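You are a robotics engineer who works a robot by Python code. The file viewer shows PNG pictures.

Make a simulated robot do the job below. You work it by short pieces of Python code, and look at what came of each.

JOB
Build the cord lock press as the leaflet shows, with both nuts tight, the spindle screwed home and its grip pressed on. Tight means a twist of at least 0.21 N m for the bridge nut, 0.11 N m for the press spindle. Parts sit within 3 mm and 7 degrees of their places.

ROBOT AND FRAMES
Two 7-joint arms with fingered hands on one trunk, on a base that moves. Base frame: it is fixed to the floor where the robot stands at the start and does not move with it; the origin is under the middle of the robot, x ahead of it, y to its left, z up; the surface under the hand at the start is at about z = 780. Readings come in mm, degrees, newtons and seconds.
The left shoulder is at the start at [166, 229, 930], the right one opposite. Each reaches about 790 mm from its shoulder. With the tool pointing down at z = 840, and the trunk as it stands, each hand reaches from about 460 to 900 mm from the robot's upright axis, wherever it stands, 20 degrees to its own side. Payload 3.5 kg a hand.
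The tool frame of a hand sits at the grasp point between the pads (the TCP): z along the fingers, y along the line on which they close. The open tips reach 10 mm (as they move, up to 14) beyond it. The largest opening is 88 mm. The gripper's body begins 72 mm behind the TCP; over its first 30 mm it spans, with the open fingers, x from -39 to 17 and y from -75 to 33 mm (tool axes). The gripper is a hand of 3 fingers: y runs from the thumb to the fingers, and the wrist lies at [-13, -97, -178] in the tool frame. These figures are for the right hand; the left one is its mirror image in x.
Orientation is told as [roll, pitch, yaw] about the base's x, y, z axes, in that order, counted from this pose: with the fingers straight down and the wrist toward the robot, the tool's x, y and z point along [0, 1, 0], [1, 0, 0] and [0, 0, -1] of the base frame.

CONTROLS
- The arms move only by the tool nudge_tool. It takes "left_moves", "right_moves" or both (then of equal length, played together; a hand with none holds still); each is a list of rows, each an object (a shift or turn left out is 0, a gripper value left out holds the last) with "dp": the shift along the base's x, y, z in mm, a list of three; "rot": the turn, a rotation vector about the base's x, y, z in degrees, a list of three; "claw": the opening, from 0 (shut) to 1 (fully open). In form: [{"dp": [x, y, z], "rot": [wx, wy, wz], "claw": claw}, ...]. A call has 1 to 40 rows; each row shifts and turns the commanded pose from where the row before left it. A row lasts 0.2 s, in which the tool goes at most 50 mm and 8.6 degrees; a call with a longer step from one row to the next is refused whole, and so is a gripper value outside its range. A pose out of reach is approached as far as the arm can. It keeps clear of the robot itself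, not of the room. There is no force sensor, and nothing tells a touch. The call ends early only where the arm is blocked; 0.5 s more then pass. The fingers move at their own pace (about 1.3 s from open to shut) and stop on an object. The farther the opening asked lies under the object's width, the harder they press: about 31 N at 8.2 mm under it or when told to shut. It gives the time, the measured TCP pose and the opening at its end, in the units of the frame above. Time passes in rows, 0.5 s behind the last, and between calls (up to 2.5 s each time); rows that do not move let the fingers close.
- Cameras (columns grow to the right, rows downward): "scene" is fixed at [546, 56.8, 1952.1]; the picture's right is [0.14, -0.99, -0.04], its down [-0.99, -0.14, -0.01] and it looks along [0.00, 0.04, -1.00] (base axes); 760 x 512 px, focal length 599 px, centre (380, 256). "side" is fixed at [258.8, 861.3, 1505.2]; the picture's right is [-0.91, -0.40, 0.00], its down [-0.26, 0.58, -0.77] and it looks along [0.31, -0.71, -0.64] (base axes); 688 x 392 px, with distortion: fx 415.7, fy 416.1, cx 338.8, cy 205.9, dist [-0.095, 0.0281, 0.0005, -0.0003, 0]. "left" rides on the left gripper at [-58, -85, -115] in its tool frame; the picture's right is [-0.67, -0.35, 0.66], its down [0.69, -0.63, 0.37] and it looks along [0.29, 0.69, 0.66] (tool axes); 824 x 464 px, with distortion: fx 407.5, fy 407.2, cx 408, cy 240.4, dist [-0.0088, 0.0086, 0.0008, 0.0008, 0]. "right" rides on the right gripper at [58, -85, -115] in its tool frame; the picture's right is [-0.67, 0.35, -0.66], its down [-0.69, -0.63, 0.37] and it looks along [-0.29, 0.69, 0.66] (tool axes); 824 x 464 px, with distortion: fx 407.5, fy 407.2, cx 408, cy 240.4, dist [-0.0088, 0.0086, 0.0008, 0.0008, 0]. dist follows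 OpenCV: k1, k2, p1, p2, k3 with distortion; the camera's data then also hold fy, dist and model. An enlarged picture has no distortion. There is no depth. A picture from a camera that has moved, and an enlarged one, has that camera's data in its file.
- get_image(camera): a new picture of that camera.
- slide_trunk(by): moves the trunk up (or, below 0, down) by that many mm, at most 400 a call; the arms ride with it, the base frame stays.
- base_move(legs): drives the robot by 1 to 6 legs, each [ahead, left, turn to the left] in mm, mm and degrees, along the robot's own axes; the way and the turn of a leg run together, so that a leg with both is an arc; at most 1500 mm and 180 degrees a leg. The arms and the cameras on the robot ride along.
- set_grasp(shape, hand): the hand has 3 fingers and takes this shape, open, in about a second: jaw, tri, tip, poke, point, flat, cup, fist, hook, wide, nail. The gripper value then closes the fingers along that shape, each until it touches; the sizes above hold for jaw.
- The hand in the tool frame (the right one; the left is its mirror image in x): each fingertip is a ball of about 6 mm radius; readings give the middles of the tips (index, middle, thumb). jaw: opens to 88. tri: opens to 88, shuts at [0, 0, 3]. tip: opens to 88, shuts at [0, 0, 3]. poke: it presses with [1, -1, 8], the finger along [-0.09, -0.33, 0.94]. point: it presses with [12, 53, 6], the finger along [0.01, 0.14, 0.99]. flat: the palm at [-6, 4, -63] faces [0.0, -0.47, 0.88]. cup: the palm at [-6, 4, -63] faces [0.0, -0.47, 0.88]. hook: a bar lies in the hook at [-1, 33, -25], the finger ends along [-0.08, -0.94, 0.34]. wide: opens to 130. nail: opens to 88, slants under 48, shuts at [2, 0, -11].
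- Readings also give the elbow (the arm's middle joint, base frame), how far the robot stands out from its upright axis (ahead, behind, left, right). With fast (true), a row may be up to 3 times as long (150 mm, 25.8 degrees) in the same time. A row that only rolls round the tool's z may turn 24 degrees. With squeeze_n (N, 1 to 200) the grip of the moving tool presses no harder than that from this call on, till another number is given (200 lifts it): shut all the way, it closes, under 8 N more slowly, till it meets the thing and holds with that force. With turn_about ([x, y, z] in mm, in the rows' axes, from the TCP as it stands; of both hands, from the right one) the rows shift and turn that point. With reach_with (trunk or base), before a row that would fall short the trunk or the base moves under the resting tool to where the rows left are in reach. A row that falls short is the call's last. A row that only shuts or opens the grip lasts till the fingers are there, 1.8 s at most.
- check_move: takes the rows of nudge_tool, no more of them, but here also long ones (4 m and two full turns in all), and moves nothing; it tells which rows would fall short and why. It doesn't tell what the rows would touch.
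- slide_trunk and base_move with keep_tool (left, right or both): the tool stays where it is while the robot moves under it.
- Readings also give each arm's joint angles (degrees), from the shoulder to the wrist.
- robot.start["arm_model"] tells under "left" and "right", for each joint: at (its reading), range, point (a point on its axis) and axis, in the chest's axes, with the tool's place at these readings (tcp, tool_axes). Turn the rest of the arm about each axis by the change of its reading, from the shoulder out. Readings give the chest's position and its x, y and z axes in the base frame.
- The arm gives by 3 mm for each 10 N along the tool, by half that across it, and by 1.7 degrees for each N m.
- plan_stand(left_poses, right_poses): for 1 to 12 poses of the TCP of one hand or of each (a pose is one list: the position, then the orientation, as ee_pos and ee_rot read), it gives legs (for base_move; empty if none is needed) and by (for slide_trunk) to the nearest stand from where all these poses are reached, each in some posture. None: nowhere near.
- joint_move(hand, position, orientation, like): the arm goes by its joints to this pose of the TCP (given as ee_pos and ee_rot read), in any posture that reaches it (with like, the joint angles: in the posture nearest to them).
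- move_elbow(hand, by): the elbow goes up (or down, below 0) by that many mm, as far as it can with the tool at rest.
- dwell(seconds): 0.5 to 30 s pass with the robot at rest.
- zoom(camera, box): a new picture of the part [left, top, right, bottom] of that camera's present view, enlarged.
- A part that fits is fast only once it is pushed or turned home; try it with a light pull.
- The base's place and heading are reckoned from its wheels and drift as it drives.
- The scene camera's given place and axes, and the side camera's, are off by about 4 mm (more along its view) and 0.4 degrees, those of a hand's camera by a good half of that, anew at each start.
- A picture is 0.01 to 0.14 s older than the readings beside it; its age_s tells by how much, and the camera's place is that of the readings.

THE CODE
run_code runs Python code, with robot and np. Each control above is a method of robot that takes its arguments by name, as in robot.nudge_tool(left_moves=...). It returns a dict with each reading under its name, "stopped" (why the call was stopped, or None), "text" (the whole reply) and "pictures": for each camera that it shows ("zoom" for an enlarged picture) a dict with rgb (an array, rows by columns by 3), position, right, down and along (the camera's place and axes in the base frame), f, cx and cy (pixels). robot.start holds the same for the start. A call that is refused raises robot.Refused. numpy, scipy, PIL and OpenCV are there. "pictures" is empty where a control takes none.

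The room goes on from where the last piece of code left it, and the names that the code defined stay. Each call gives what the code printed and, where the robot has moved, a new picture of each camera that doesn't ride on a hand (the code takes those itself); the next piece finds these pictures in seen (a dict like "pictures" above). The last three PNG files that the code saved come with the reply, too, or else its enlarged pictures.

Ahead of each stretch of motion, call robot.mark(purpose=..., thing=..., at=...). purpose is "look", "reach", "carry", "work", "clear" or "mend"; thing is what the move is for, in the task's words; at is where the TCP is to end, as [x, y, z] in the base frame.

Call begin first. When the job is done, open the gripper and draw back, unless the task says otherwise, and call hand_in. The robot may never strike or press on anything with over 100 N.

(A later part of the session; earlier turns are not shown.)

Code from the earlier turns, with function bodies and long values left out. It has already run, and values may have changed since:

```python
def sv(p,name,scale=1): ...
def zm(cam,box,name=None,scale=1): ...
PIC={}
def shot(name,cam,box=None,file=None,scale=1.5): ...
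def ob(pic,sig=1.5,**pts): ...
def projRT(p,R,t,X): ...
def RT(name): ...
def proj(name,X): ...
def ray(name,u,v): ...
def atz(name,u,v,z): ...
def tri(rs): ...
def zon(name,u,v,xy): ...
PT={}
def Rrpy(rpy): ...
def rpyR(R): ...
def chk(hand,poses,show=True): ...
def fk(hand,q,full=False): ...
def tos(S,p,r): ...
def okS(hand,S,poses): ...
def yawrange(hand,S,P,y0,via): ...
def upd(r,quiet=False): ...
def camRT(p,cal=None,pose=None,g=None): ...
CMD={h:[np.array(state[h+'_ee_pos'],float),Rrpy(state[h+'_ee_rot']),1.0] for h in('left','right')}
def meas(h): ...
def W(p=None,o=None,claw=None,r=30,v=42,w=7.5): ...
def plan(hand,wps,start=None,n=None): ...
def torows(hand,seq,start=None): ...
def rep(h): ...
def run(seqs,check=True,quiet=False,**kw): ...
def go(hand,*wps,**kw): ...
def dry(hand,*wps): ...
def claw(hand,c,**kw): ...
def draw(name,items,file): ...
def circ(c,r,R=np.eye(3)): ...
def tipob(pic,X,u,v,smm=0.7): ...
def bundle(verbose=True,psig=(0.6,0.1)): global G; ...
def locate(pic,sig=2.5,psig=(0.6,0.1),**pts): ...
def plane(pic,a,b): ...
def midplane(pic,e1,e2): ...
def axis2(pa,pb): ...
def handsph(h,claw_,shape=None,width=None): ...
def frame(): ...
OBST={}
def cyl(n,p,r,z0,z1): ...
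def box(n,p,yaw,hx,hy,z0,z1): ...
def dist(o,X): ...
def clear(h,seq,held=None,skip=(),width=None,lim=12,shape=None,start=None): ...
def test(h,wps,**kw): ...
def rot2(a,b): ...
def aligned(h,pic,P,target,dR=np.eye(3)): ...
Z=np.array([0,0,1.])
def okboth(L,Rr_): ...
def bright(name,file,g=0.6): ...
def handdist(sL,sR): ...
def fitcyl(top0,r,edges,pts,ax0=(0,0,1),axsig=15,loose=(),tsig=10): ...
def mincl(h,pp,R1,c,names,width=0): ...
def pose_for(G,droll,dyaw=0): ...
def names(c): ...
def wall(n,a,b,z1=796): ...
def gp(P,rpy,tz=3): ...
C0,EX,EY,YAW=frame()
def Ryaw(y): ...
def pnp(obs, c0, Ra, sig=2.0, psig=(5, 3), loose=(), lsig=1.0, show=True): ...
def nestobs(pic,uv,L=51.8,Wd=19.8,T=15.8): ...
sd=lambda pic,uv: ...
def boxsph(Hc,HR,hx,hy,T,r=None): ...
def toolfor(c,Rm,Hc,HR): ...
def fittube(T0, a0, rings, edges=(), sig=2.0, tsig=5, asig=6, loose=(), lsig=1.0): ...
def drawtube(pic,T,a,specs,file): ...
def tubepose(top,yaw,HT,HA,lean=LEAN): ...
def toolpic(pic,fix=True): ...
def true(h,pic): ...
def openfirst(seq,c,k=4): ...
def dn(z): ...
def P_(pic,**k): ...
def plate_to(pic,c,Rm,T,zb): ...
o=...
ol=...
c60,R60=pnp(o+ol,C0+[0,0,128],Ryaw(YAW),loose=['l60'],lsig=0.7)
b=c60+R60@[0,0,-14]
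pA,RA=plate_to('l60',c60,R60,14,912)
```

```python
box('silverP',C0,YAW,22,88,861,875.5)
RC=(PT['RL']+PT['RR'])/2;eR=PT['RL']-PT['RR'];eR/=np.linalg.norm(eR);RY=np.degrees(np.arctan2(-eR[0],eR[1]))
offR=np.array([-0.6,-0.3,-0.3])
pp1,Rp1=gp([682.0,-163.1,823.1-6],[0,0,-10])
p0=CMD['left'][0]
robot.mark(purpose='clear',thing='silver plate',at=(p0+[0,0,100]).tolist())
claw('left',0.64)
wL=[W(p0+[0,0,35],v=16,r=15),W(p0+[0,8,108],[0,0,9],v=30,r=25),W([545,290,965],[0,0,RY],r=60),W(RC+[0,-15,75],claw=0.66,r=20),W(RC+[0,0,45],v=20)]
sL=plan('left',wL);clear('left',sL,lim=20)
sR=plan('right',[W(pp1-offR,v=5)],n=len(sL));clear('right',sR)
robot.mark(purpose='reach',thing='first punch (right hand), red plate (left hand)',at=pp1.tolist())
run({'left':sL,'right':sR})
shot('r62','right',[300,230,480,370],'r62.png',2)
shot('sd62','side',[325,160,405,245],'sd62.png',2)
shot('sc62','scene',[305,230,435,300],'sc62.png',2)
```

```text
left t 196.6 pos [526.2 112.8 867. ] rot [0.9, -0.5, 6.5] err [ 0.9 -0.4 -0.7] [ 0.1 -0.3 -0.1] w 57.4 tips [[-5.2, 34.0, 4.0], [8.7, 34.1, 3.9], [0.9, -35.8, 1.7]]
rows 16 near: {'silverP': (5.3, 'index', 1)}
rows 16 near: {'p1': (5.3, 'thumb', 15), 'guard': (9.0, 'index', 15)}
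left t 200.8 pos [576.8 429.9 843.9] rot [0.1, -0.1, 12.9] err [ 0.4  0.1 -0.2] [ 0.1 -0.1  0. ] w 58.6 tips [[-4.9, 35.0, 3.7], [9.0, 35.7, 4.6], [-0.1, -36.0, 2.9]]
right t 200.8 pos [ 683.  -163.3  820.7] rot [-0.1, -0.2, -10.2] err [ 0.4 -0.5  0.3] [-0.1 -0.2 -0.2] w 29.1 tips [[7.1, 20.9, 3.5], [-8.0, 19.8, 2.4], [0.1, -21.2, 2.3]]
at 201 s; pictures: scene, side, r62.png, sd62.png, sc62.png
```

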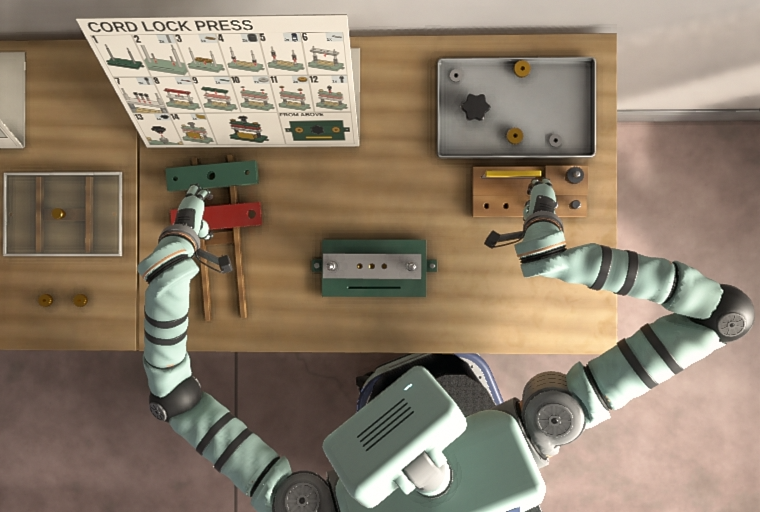

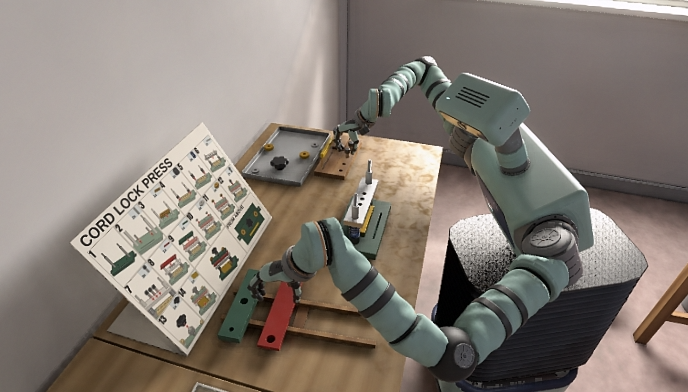

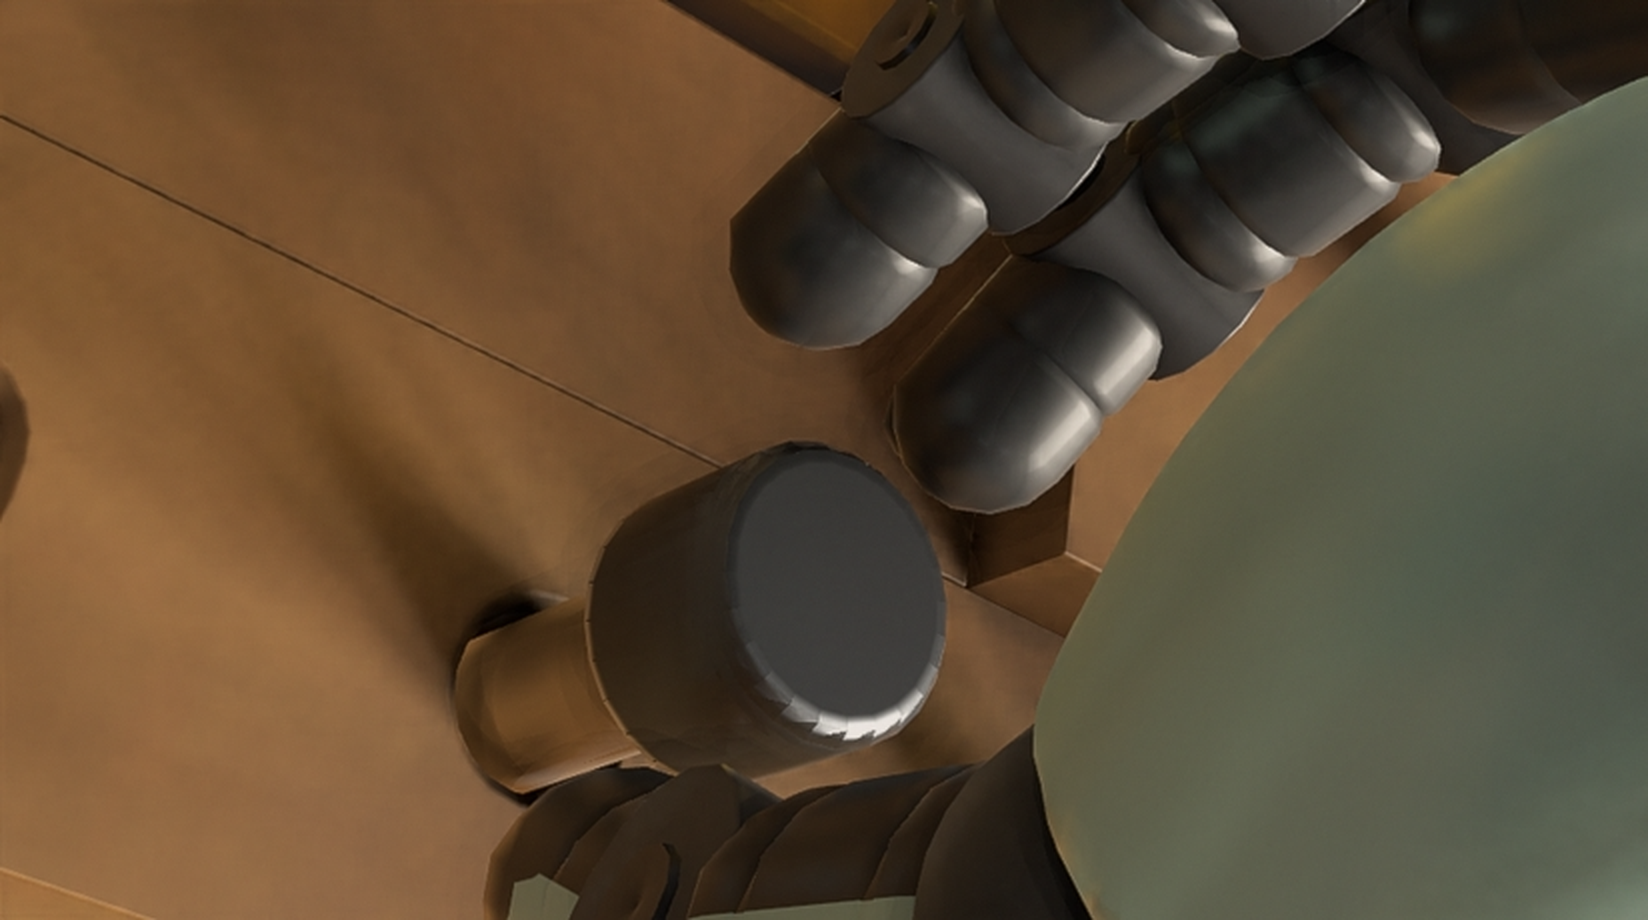

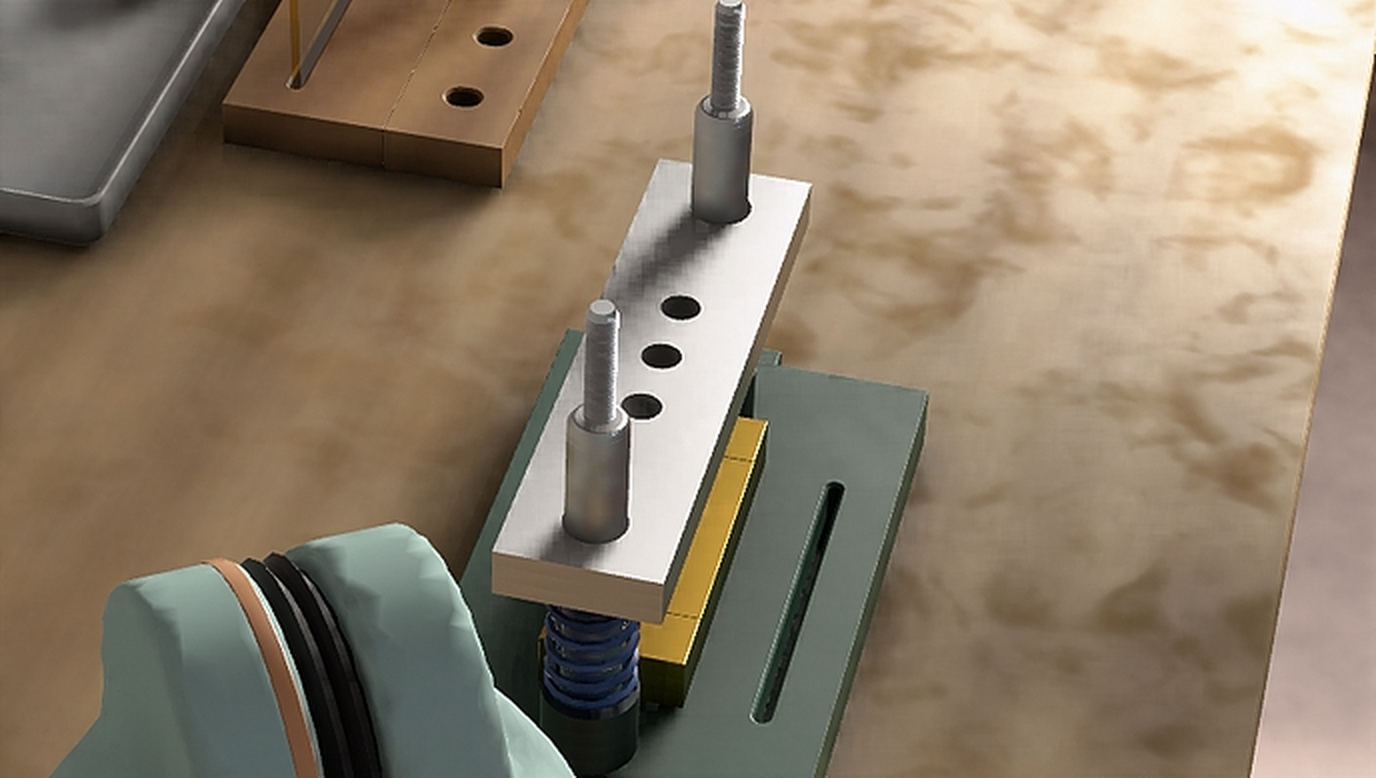

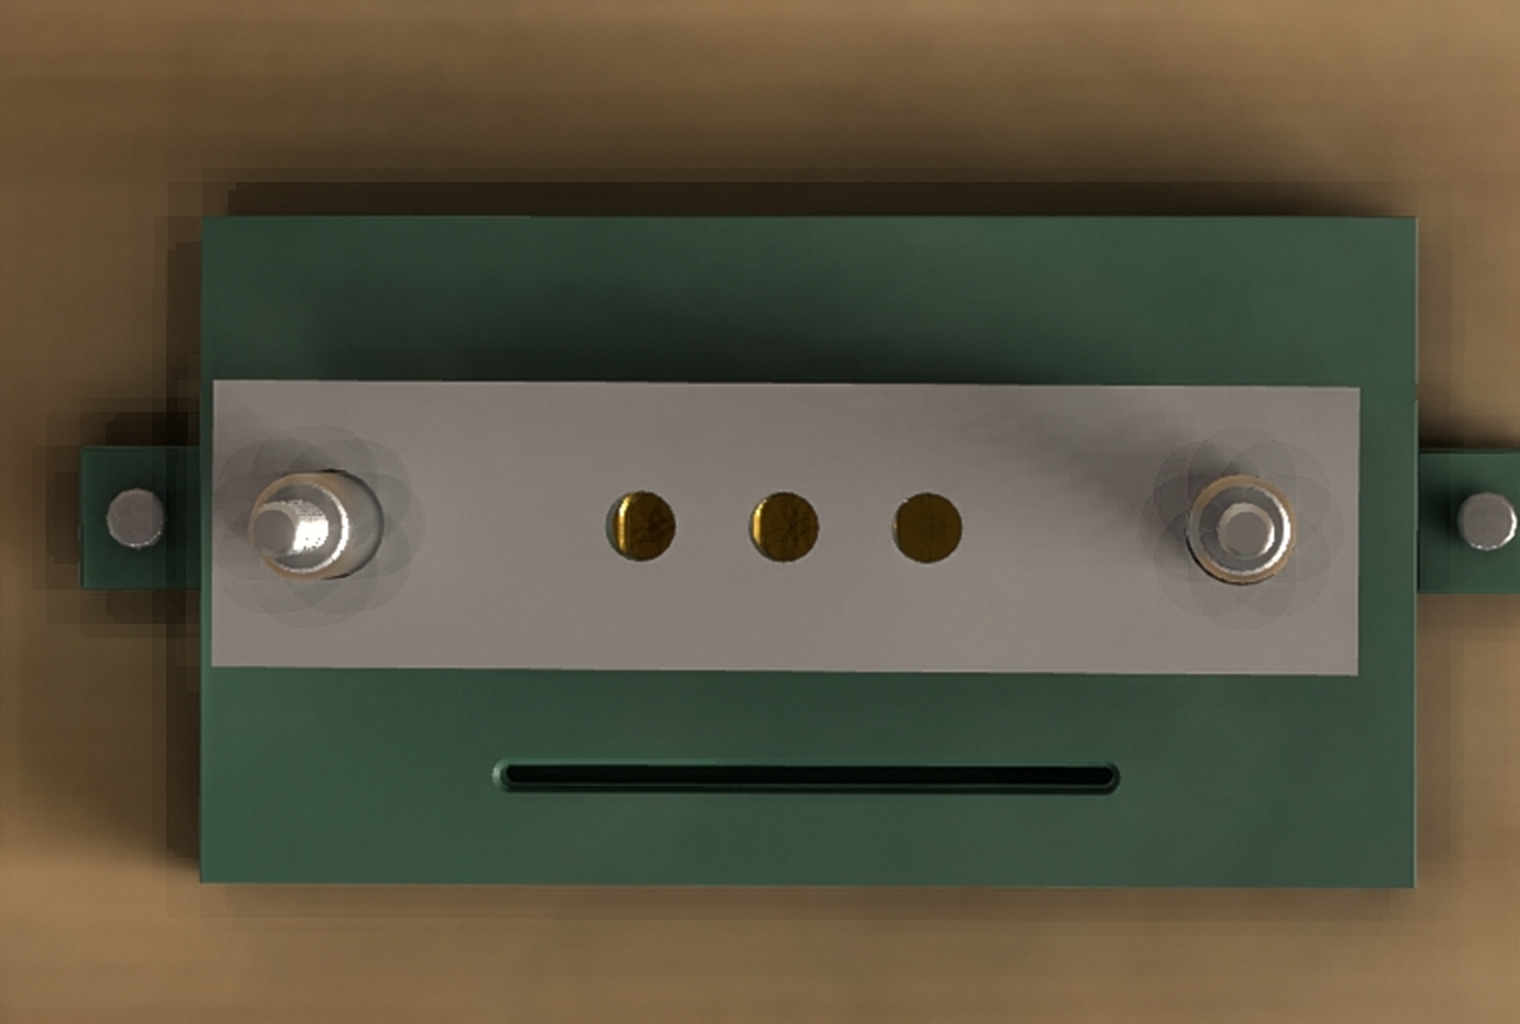

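```python
cS,RS=pnp(P_('sc62',pL=(641,526),pM=(784,527),pR=(927,528),FL=(213,380),NL=(212,666),FR=(1360,388),NR=(1358,675))+P_('sd62',pL=(642,406),pM=(661,356),pR=(681,307),FL=(492,551),NL=(663,583),FR=(659,159),NR=(812,183),FLb=(493,594),NLb=(662,625)),C0+[0,0,75],Ryaw(YAW))
for k,y in(('qL',22),('qM',0),('qR',-22)): PT[k]=cS+RS@[0,y,0]
for k,m in(('qFL',(22,88,0)),('qNL',(-22,88,0)),('qFR',(22,-88,0)),('qNR',(-22,-88,0))): PT[k]=cS+RS@m
print(PT['qL'],PT['qM'],PT['qR'])
pr,Rr=toolpic('r62',False);print(pr-CMD['right'][0])
tp=atz('r62',840,587,823.1);print(tp,'in tool',Rr.T@(tp-pr))
print(tri([ray('r58',568,610),ray('r62',840,587)]))
for r_,H in((8,11),(8,12),(8.5,12)):
    T,a=fittube(PT['p1'],Z,[('r62',r_-1,0,[(737,570),(760,490),(820,458),(890,500),(790,680),(860,716)]),('r62',r_,1,[(947,610),(800,442),(880,740)]),('r62',r_,H,[(587,620),(605,545),(620,722)])],[('r62',r_,[(680,482),(790,770)]),('r62',5,[(480,636),(570,600),(540,788),(630,753)])])
```

```text
c [526.05 111.16 875.16] rpy [-0.07  0.51  7.69] sd [0.1  0.11 0.24 0.21 0.64 0.08] res [-0.  -0.1 -0.1 -0.  -0.  -0.   1.   0.   0.2 -0.2 -0.7 -0.3 -0.6 -0.1 -0.1  0.1  0.4  0.   0.   0.3  0.3  0.2  0.3 -0.1  0.5 -0.1 -0.1 -0.1 -0.1
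 -0.5  0.1 -0.2] off []
[523.10422408 132.96062188 875.1314358 ] [526.04929431 111.1586519  875.15724655] [528.99436454  89.35668192 875.1830573 ]
[ 0.30318939 -0.95933184  1.67991628]
[ 683.3114506  -164.90030863  823.1       ] in tool [-1.05393953  0.60416847 -1.01649789]
[ 676.79352879 -157.86402315  833.72947353]
top [ 679.16 -160.64  829.86] tilt xy [ 2.3 -2.1] sd [0.24 0.23 0.4 ] [0.4 0.4] res [ 0.9 -1.5 -1.4 -2.8 -2.2 -1.8  4.1  0.2  1.2  1.8  0.5  1.6  2.8  1.5 -2.4 -3.  -2.2 -4.1] off []
top [ 680.1  -161.61  828.49] tilt xy [ 0.9 -0.8] sd [0.24 0.24 0.4 ] [0.4 0.4] res [ 1.2 -0.4 -0.8 -4.1 -1.9 -1.   2.3  0.9  2.  -0.1  0.1 -0.5  4.2  2.6 -1.4 -2.1 -1.  -3.1] off []
top [ 683.35 -164.88  823.41] tilt xy [ 2.6 -2.5] sd [0.25 0.25 0.42] [0.4 0.4] res [ 1.8 -1.2 -2.  -3.6 -1.6 -2.3  3.4 -0.   0.8  0.5 -0.5  0.1  2.9  1.2  0.2 -0.3  0.5 -1.5] off []
at 201 s; pictures: none, as the robot has not moved
```

```python
robot.mark(purpose='reach',thing='first punch',at=pp1.tolist())
claw('right',0.0,squeeze_n=7)
shot('r63','right',[300,230,480,370],'r63.png',1.3)
robot.mark(purpose='carry',thing='first punch',at=(pp1+[0,0,36]).tolist())
go('right',W(CMD['right'][0]+[0,0,36],v=8))
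shot('r64','right',[300,230,480,370],'r64.png',2)
u,v=proj('sd0',CMD['right'][0])[0]/PIC['sd0']['scale'] if PIC['sd0'].get('dist') is not None else (345,135)
print(u,v)
shot('sd64','side',[330,122,366,156],'sd64.png',2)
```

```text
right t 202.1 pos [ 683.1 -163.3  820.6] rot [-0.1, -0.2, -10.2] err [ 0.5 -0.5  0.2] [-0.1 -0.2 -0.2] w 10.2 tips [[8.3, 9.7, 2.4], [-7.2, 9.3, 3.6], [0.3, -13.7, 2.5]]
right t 203.8 pos [ 682.8 -163.2  856.2] rot [-0.1, -0.2, -10.2] err [ 0.2 -0.4 -0.2] [-0.1 -0.2 -0.2] w 9.7 tips [[7.6, 10.7, 3.1], [-8.1, 8.8, 2.0], [-0.2, -12.9, 1.4]]
347.0184898948529 139.82375188874246
at 204 s; pictures: scene, side, r63.png, r64.png, sd64.png
```

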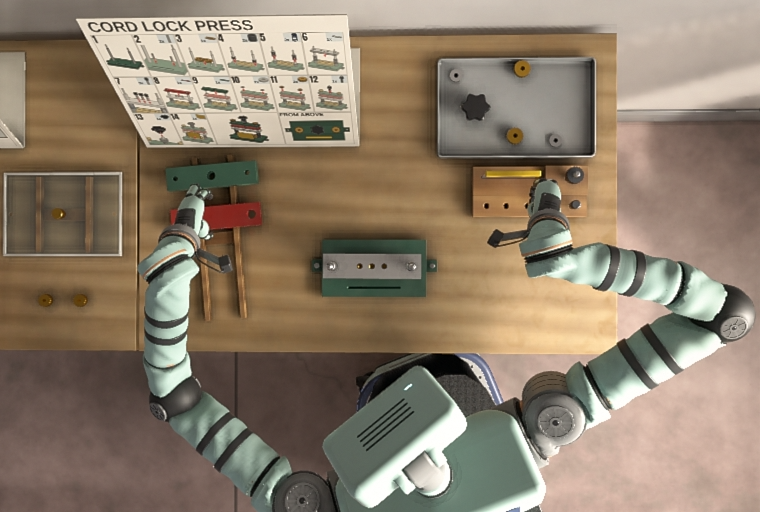

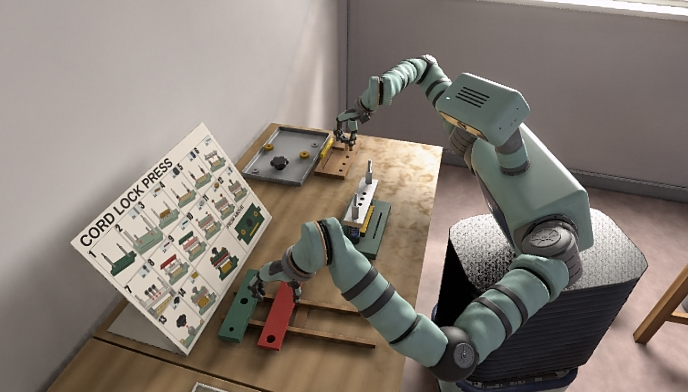

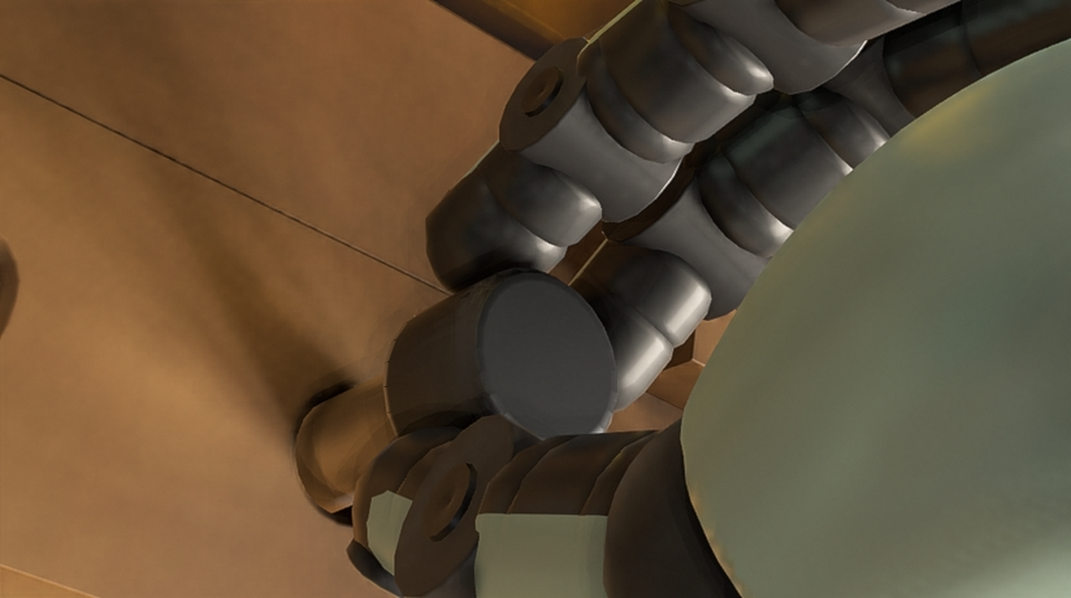

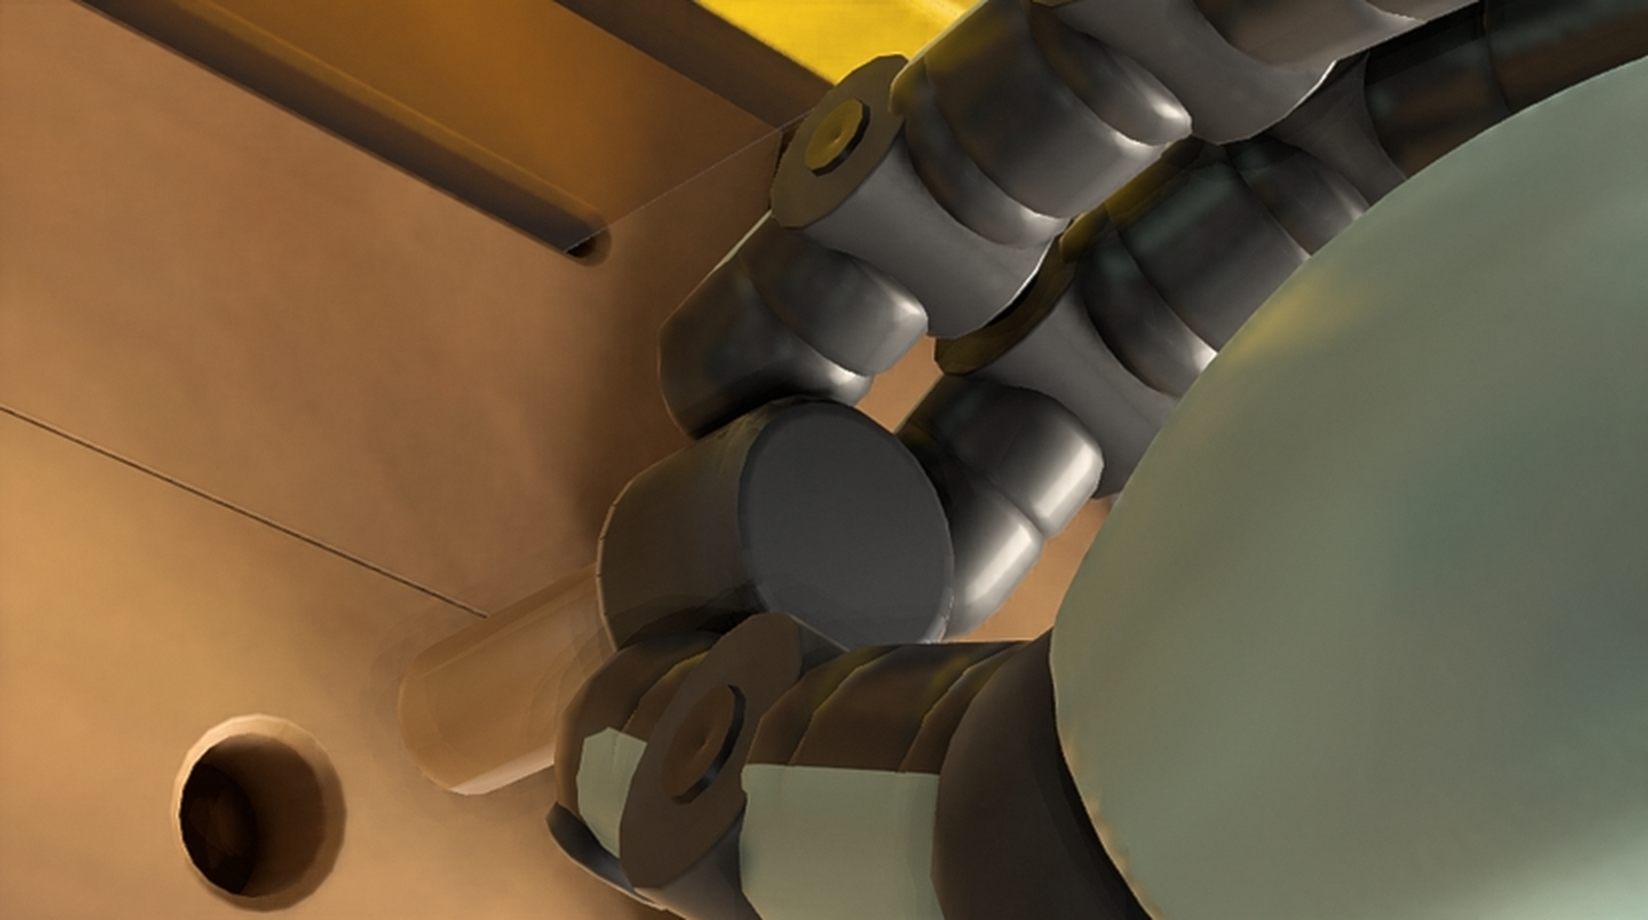

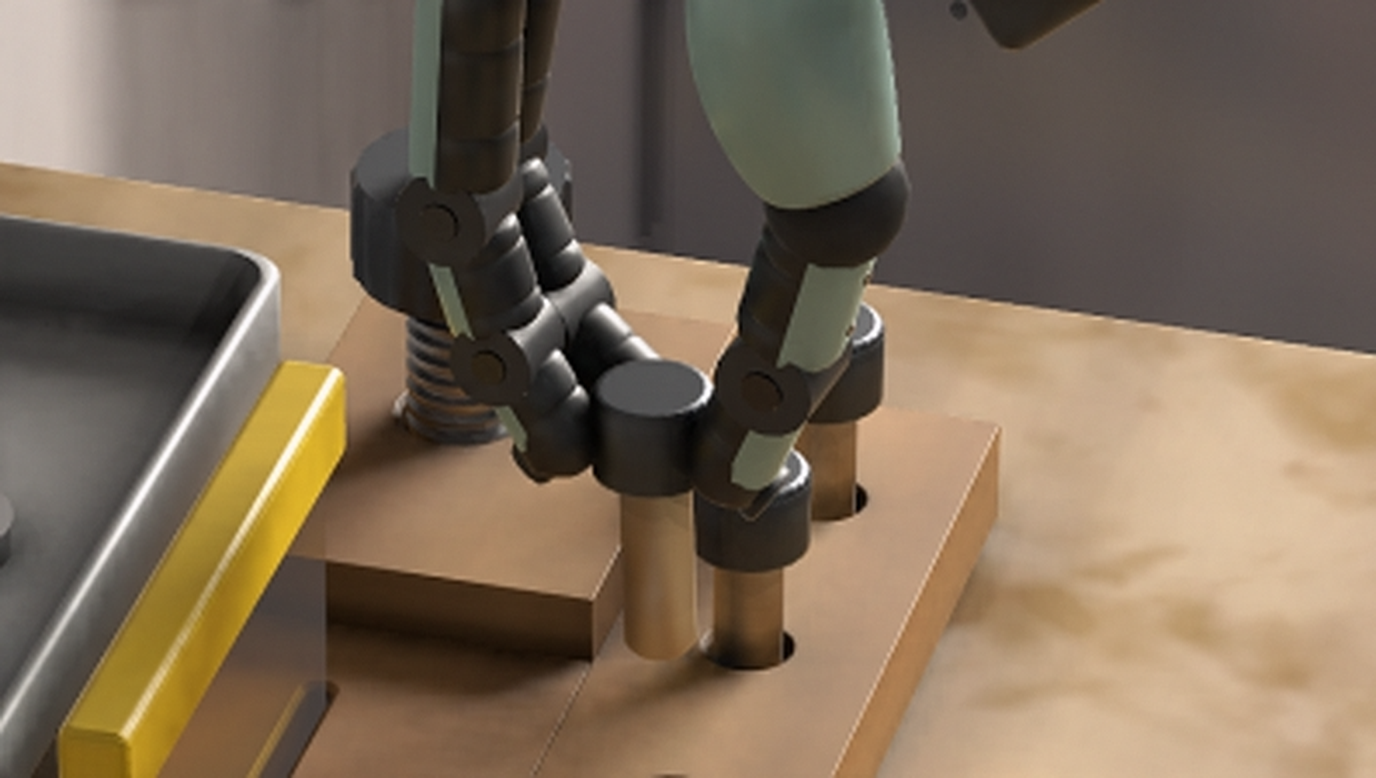

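```python
for L in(38,40):
    T,a=fittube(CMD['right'][0]+[0,0,3],Z,[('r64',7.2,0,[(748,520),(775,430),(825,403),(890,440)]),('r64',8.2,1,[(953,570),(815,396)]),('r64',8.2,12,[(597,570),(615,500),(612,645)]),('r64',5,L-1,[(398,705),(410,665),(440,780)]),('sd64',0,0,[(654,388)]),('sd64',8.2,12,[(650,497)]),('sd64',5,L-1,[(662,660)])],[('r64',8.2,[(690,442)]),('r64',5,[(430,650),(590,565),(480,793),(553,762)]),('sd64',5,[(622,510),(625,630),(694,520),(698,625)]),('sd64',8.2,[(594,450)])],loose=['sd64'],lsig=1.5,sig=2.5)
```

```text
top [ 683.58 -162.42  860.68] tilt xy [ 3.9 -0.2] sd [0.45 0.36 0.65] [0.3 0.2] res [ 0.3 -1.2  1.6 -1.1  1.1  0.1  0.2  0.3  0.6  0.7 -0.2 -0.5 -1.3  1.5 -1.6  3.3  1.8 -3.  -1.3 -1.2 -0.9 -0.6  1.  -0.4 -1.1 -0.4] off [ 0.3  1.3 -1. ]
top [ 683.8  -162.57  860.24] tilt xy [2.4 1.2] sd [0.47 0.37 0.66] [0.3 0.2] res [-1.6 -1.8  1.5 -1.5  0.6 -0.   0.9  1.1  1.3  0.2 -0.1 -1.  -0.5  0.3 -0.5  0.9  1.9 -2.2 -1.  -0.8 -0.5 -0.6  0.3 -0.4 -0.4  0.1] off [ 0.2  0.6 -0.6]
at 204 s; pictures: none, as the robot has not moved
```

```python
pr,Rr=toolpic('r64',False);HT=Rr.T@(T-pr);HA=Rr.T@a;print(HT,HA)
del OBST['p1']
pt,Rt=tubepose(PT['qR']+[0,0,46],14,HT,HA,0);pt=pt-[-0.9,-0.6,-0.5];print(pt,rpyR(Rt))
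p0=CMD['right'][0]
wR=[W(p0+[-8,10,35],v=22,r=25),W([635,-10,935],r=50,v=38),W([580,88,940],Rt,r=30,v=34),W(pt+[6,1,6],r=6,v=22),W(pt,v=8)]
sR=test('right',wR,held=[(HT-HA*d_,5) for d_ in(20,35)],width=12,lim=25)
robot.mark(purpose='carry',thing='first punch',at=pt.tolist())
run({'right':sR})
shot('r65','right',[300,230,480,370],'r65.png',2)
shot('r65f','right',None,'r65f.png',2)
shot('sd65','side',[345,165,385,205],'sd65.png',2)
```

```text
[ 1.71487136  1.11293835 -4.51269565] [ 0.02708196  0.03882149 -0.9988791 ]
[529.37116548  88.18606976 917.08577191] [ 1.55304296 -2.22486679 13.96984106]
rows 14 near: {'silverP': (6.2, 'held', 13)}
every row is in reach
right t 207.6 pos [529.8  87.2 917.5] rot [1.4, -2.4, 13.7] err [ 0.4 -1.   0.4] [-0.1 -0.2 -0.3] w 9.7 tips [[7.1, 9.5, 3.2], [-8.1, 8.8, 2.0], [-0.6, -13.0, 3.0]]
at 208 s; pictures: scene, side, r65.png, r65f.png, sd65.png
```

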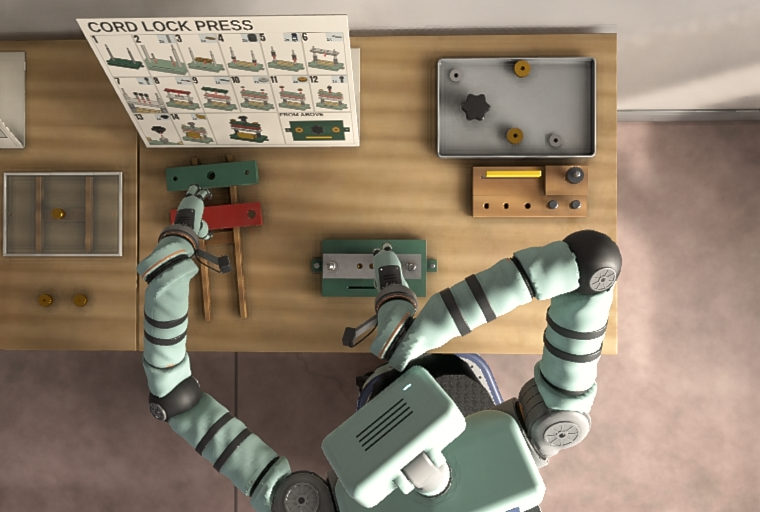

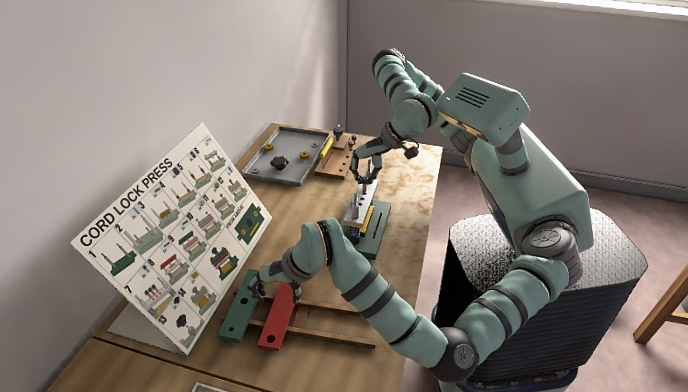

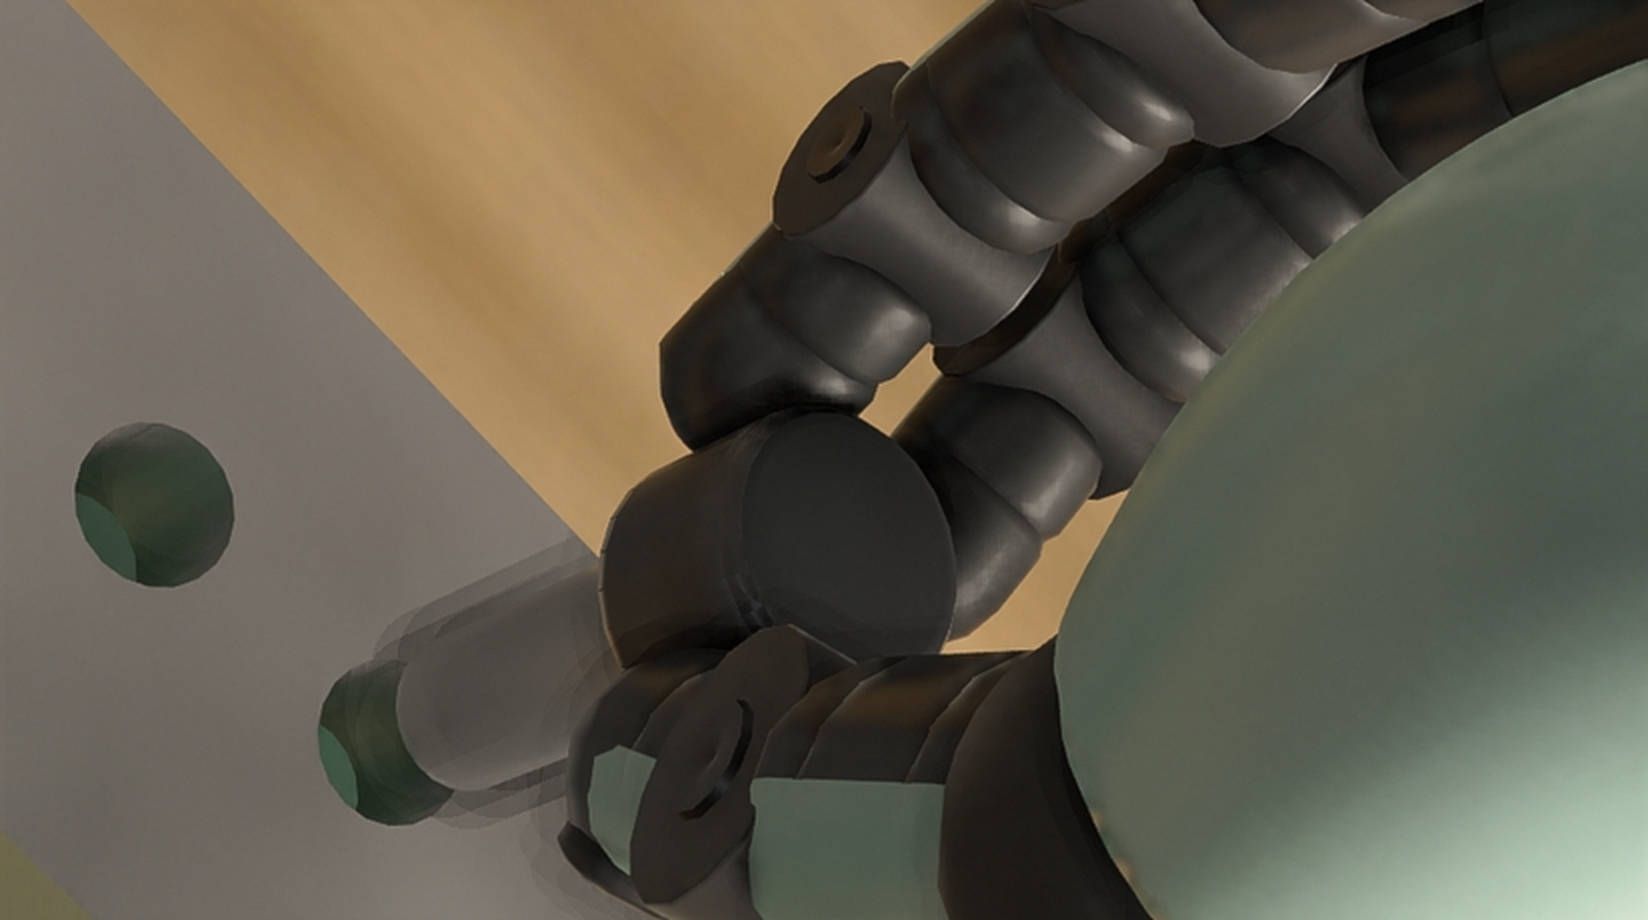

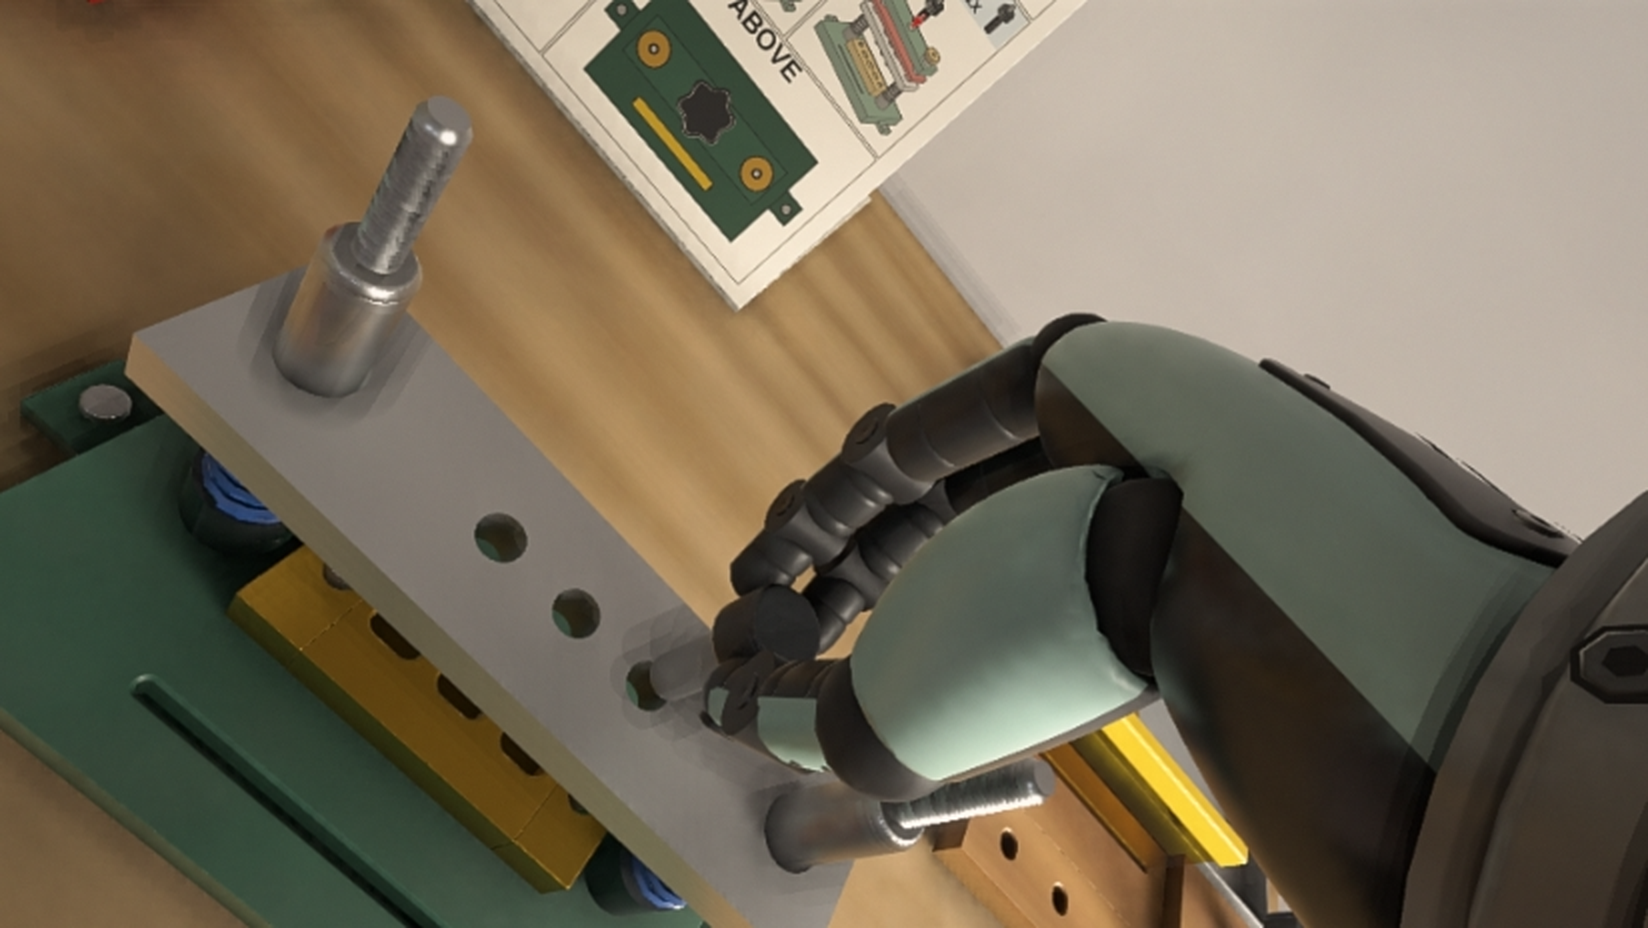

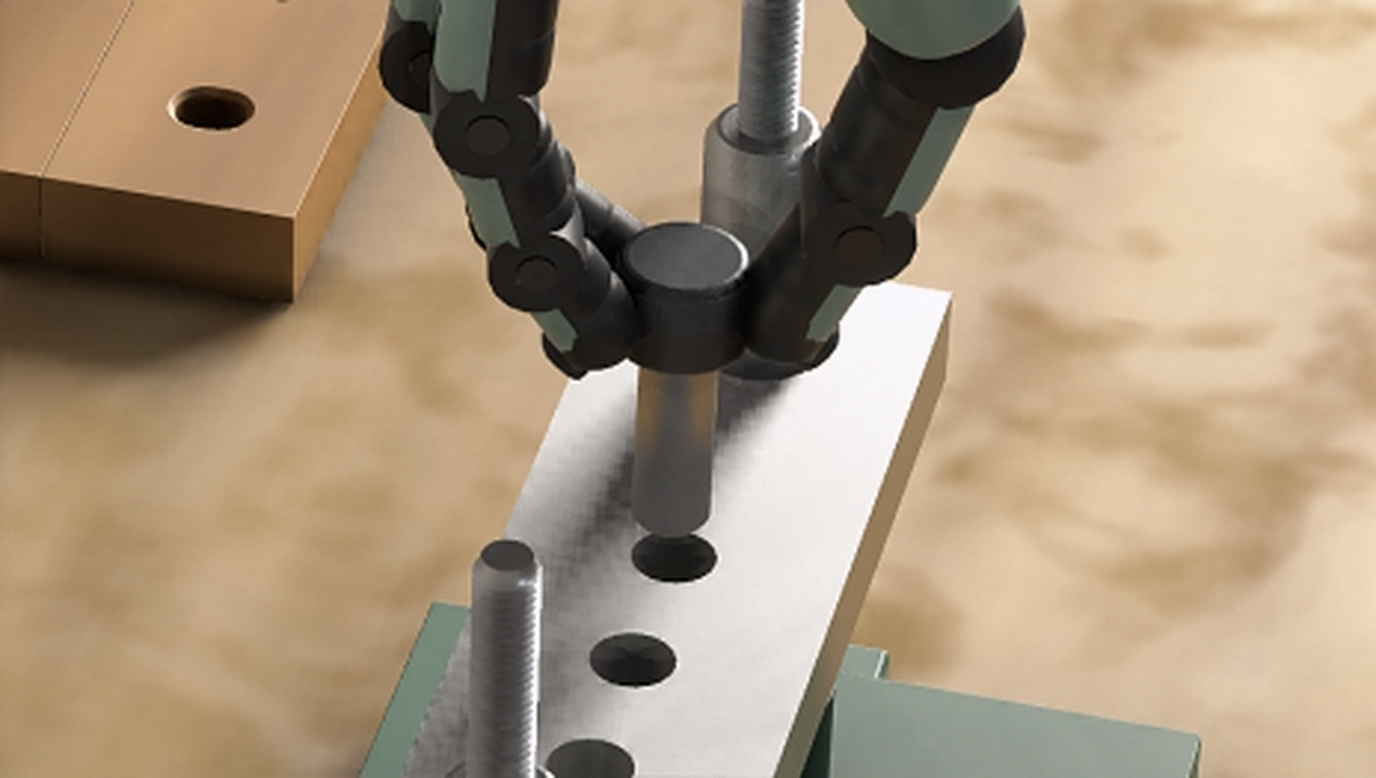

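```python
ob('r65',2,qM=(154,505),qR=(397,743))
locate('r65f',2.0,(1.2,0.15),qL=(500,537),sL=(443,116),qNL=(134,333))
print(true('right','r65')[0]-CMD['right'][0],proj('sd65',[PT['qR'],PT['qM']]))
T,a=fittube(PT['qR']+[0,0,46],Z,[('r65',7.2,0,[(746,530),(775,440),(828,413),(890,449)]),('r65',8.2,1,[(957,585),(815,407)]),('r65',8.2,12,[(601,580),(615,512),(620,660)]),('r65',5,39,[(397,705),(408,662),(435,777)]),('sd65',0,0,[(684,256)]),('sd65',8.2,12,[(682,374)]),('sd65',5,39,[(672,537)])],[('r65',8.2,[(690,454)]),('r65',5,[(440,636),(590,566),(480,791),(560,760)]),('sd65',5,[(638,385),(633,505),(717,385),(711,505)])],sig=2.5)
ft=T-40*a;print('foot-hole',ft-PT['qR'])
drawtube('r65',T,a,[(7.2,0),(8.2,12),(5,39)],'a.png');drawtube('sd65',T,a,[(7.2,0),(8.2,12),(5,39)],'b.png')
```

```text
locate [-0.57 -0.28 -0.5 ] res [ 0.9  0.3 -1.8 -0.3  0.5  0.7  2.3 -1.1 -0.7  0.7]
[-0.13655994 -1.26369058 -0.08995031] [[674.72666039 556.12462204]
 [633.6253214  659.31981623]]
top [530.02  88.03 920.91] tilt xy [-0.2 -1.1] sd [0.18 0.08 0.19] [0.3 0.2] res [ 0.4 -0.7  1.6 -1.7  2.3 -0.6 -0.   0.6  0.2 -0.3  0.1 -1.   0.4 -0.2  0.4  1.7  0.6  0.3 -0.2  0.   0.4 -0.3 -1.  -0.1  0.5] off []
foot-hole [ 1.16599787 -0.53564664  5.73680708]
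at 208 s; pictures: a.png, b.png
```

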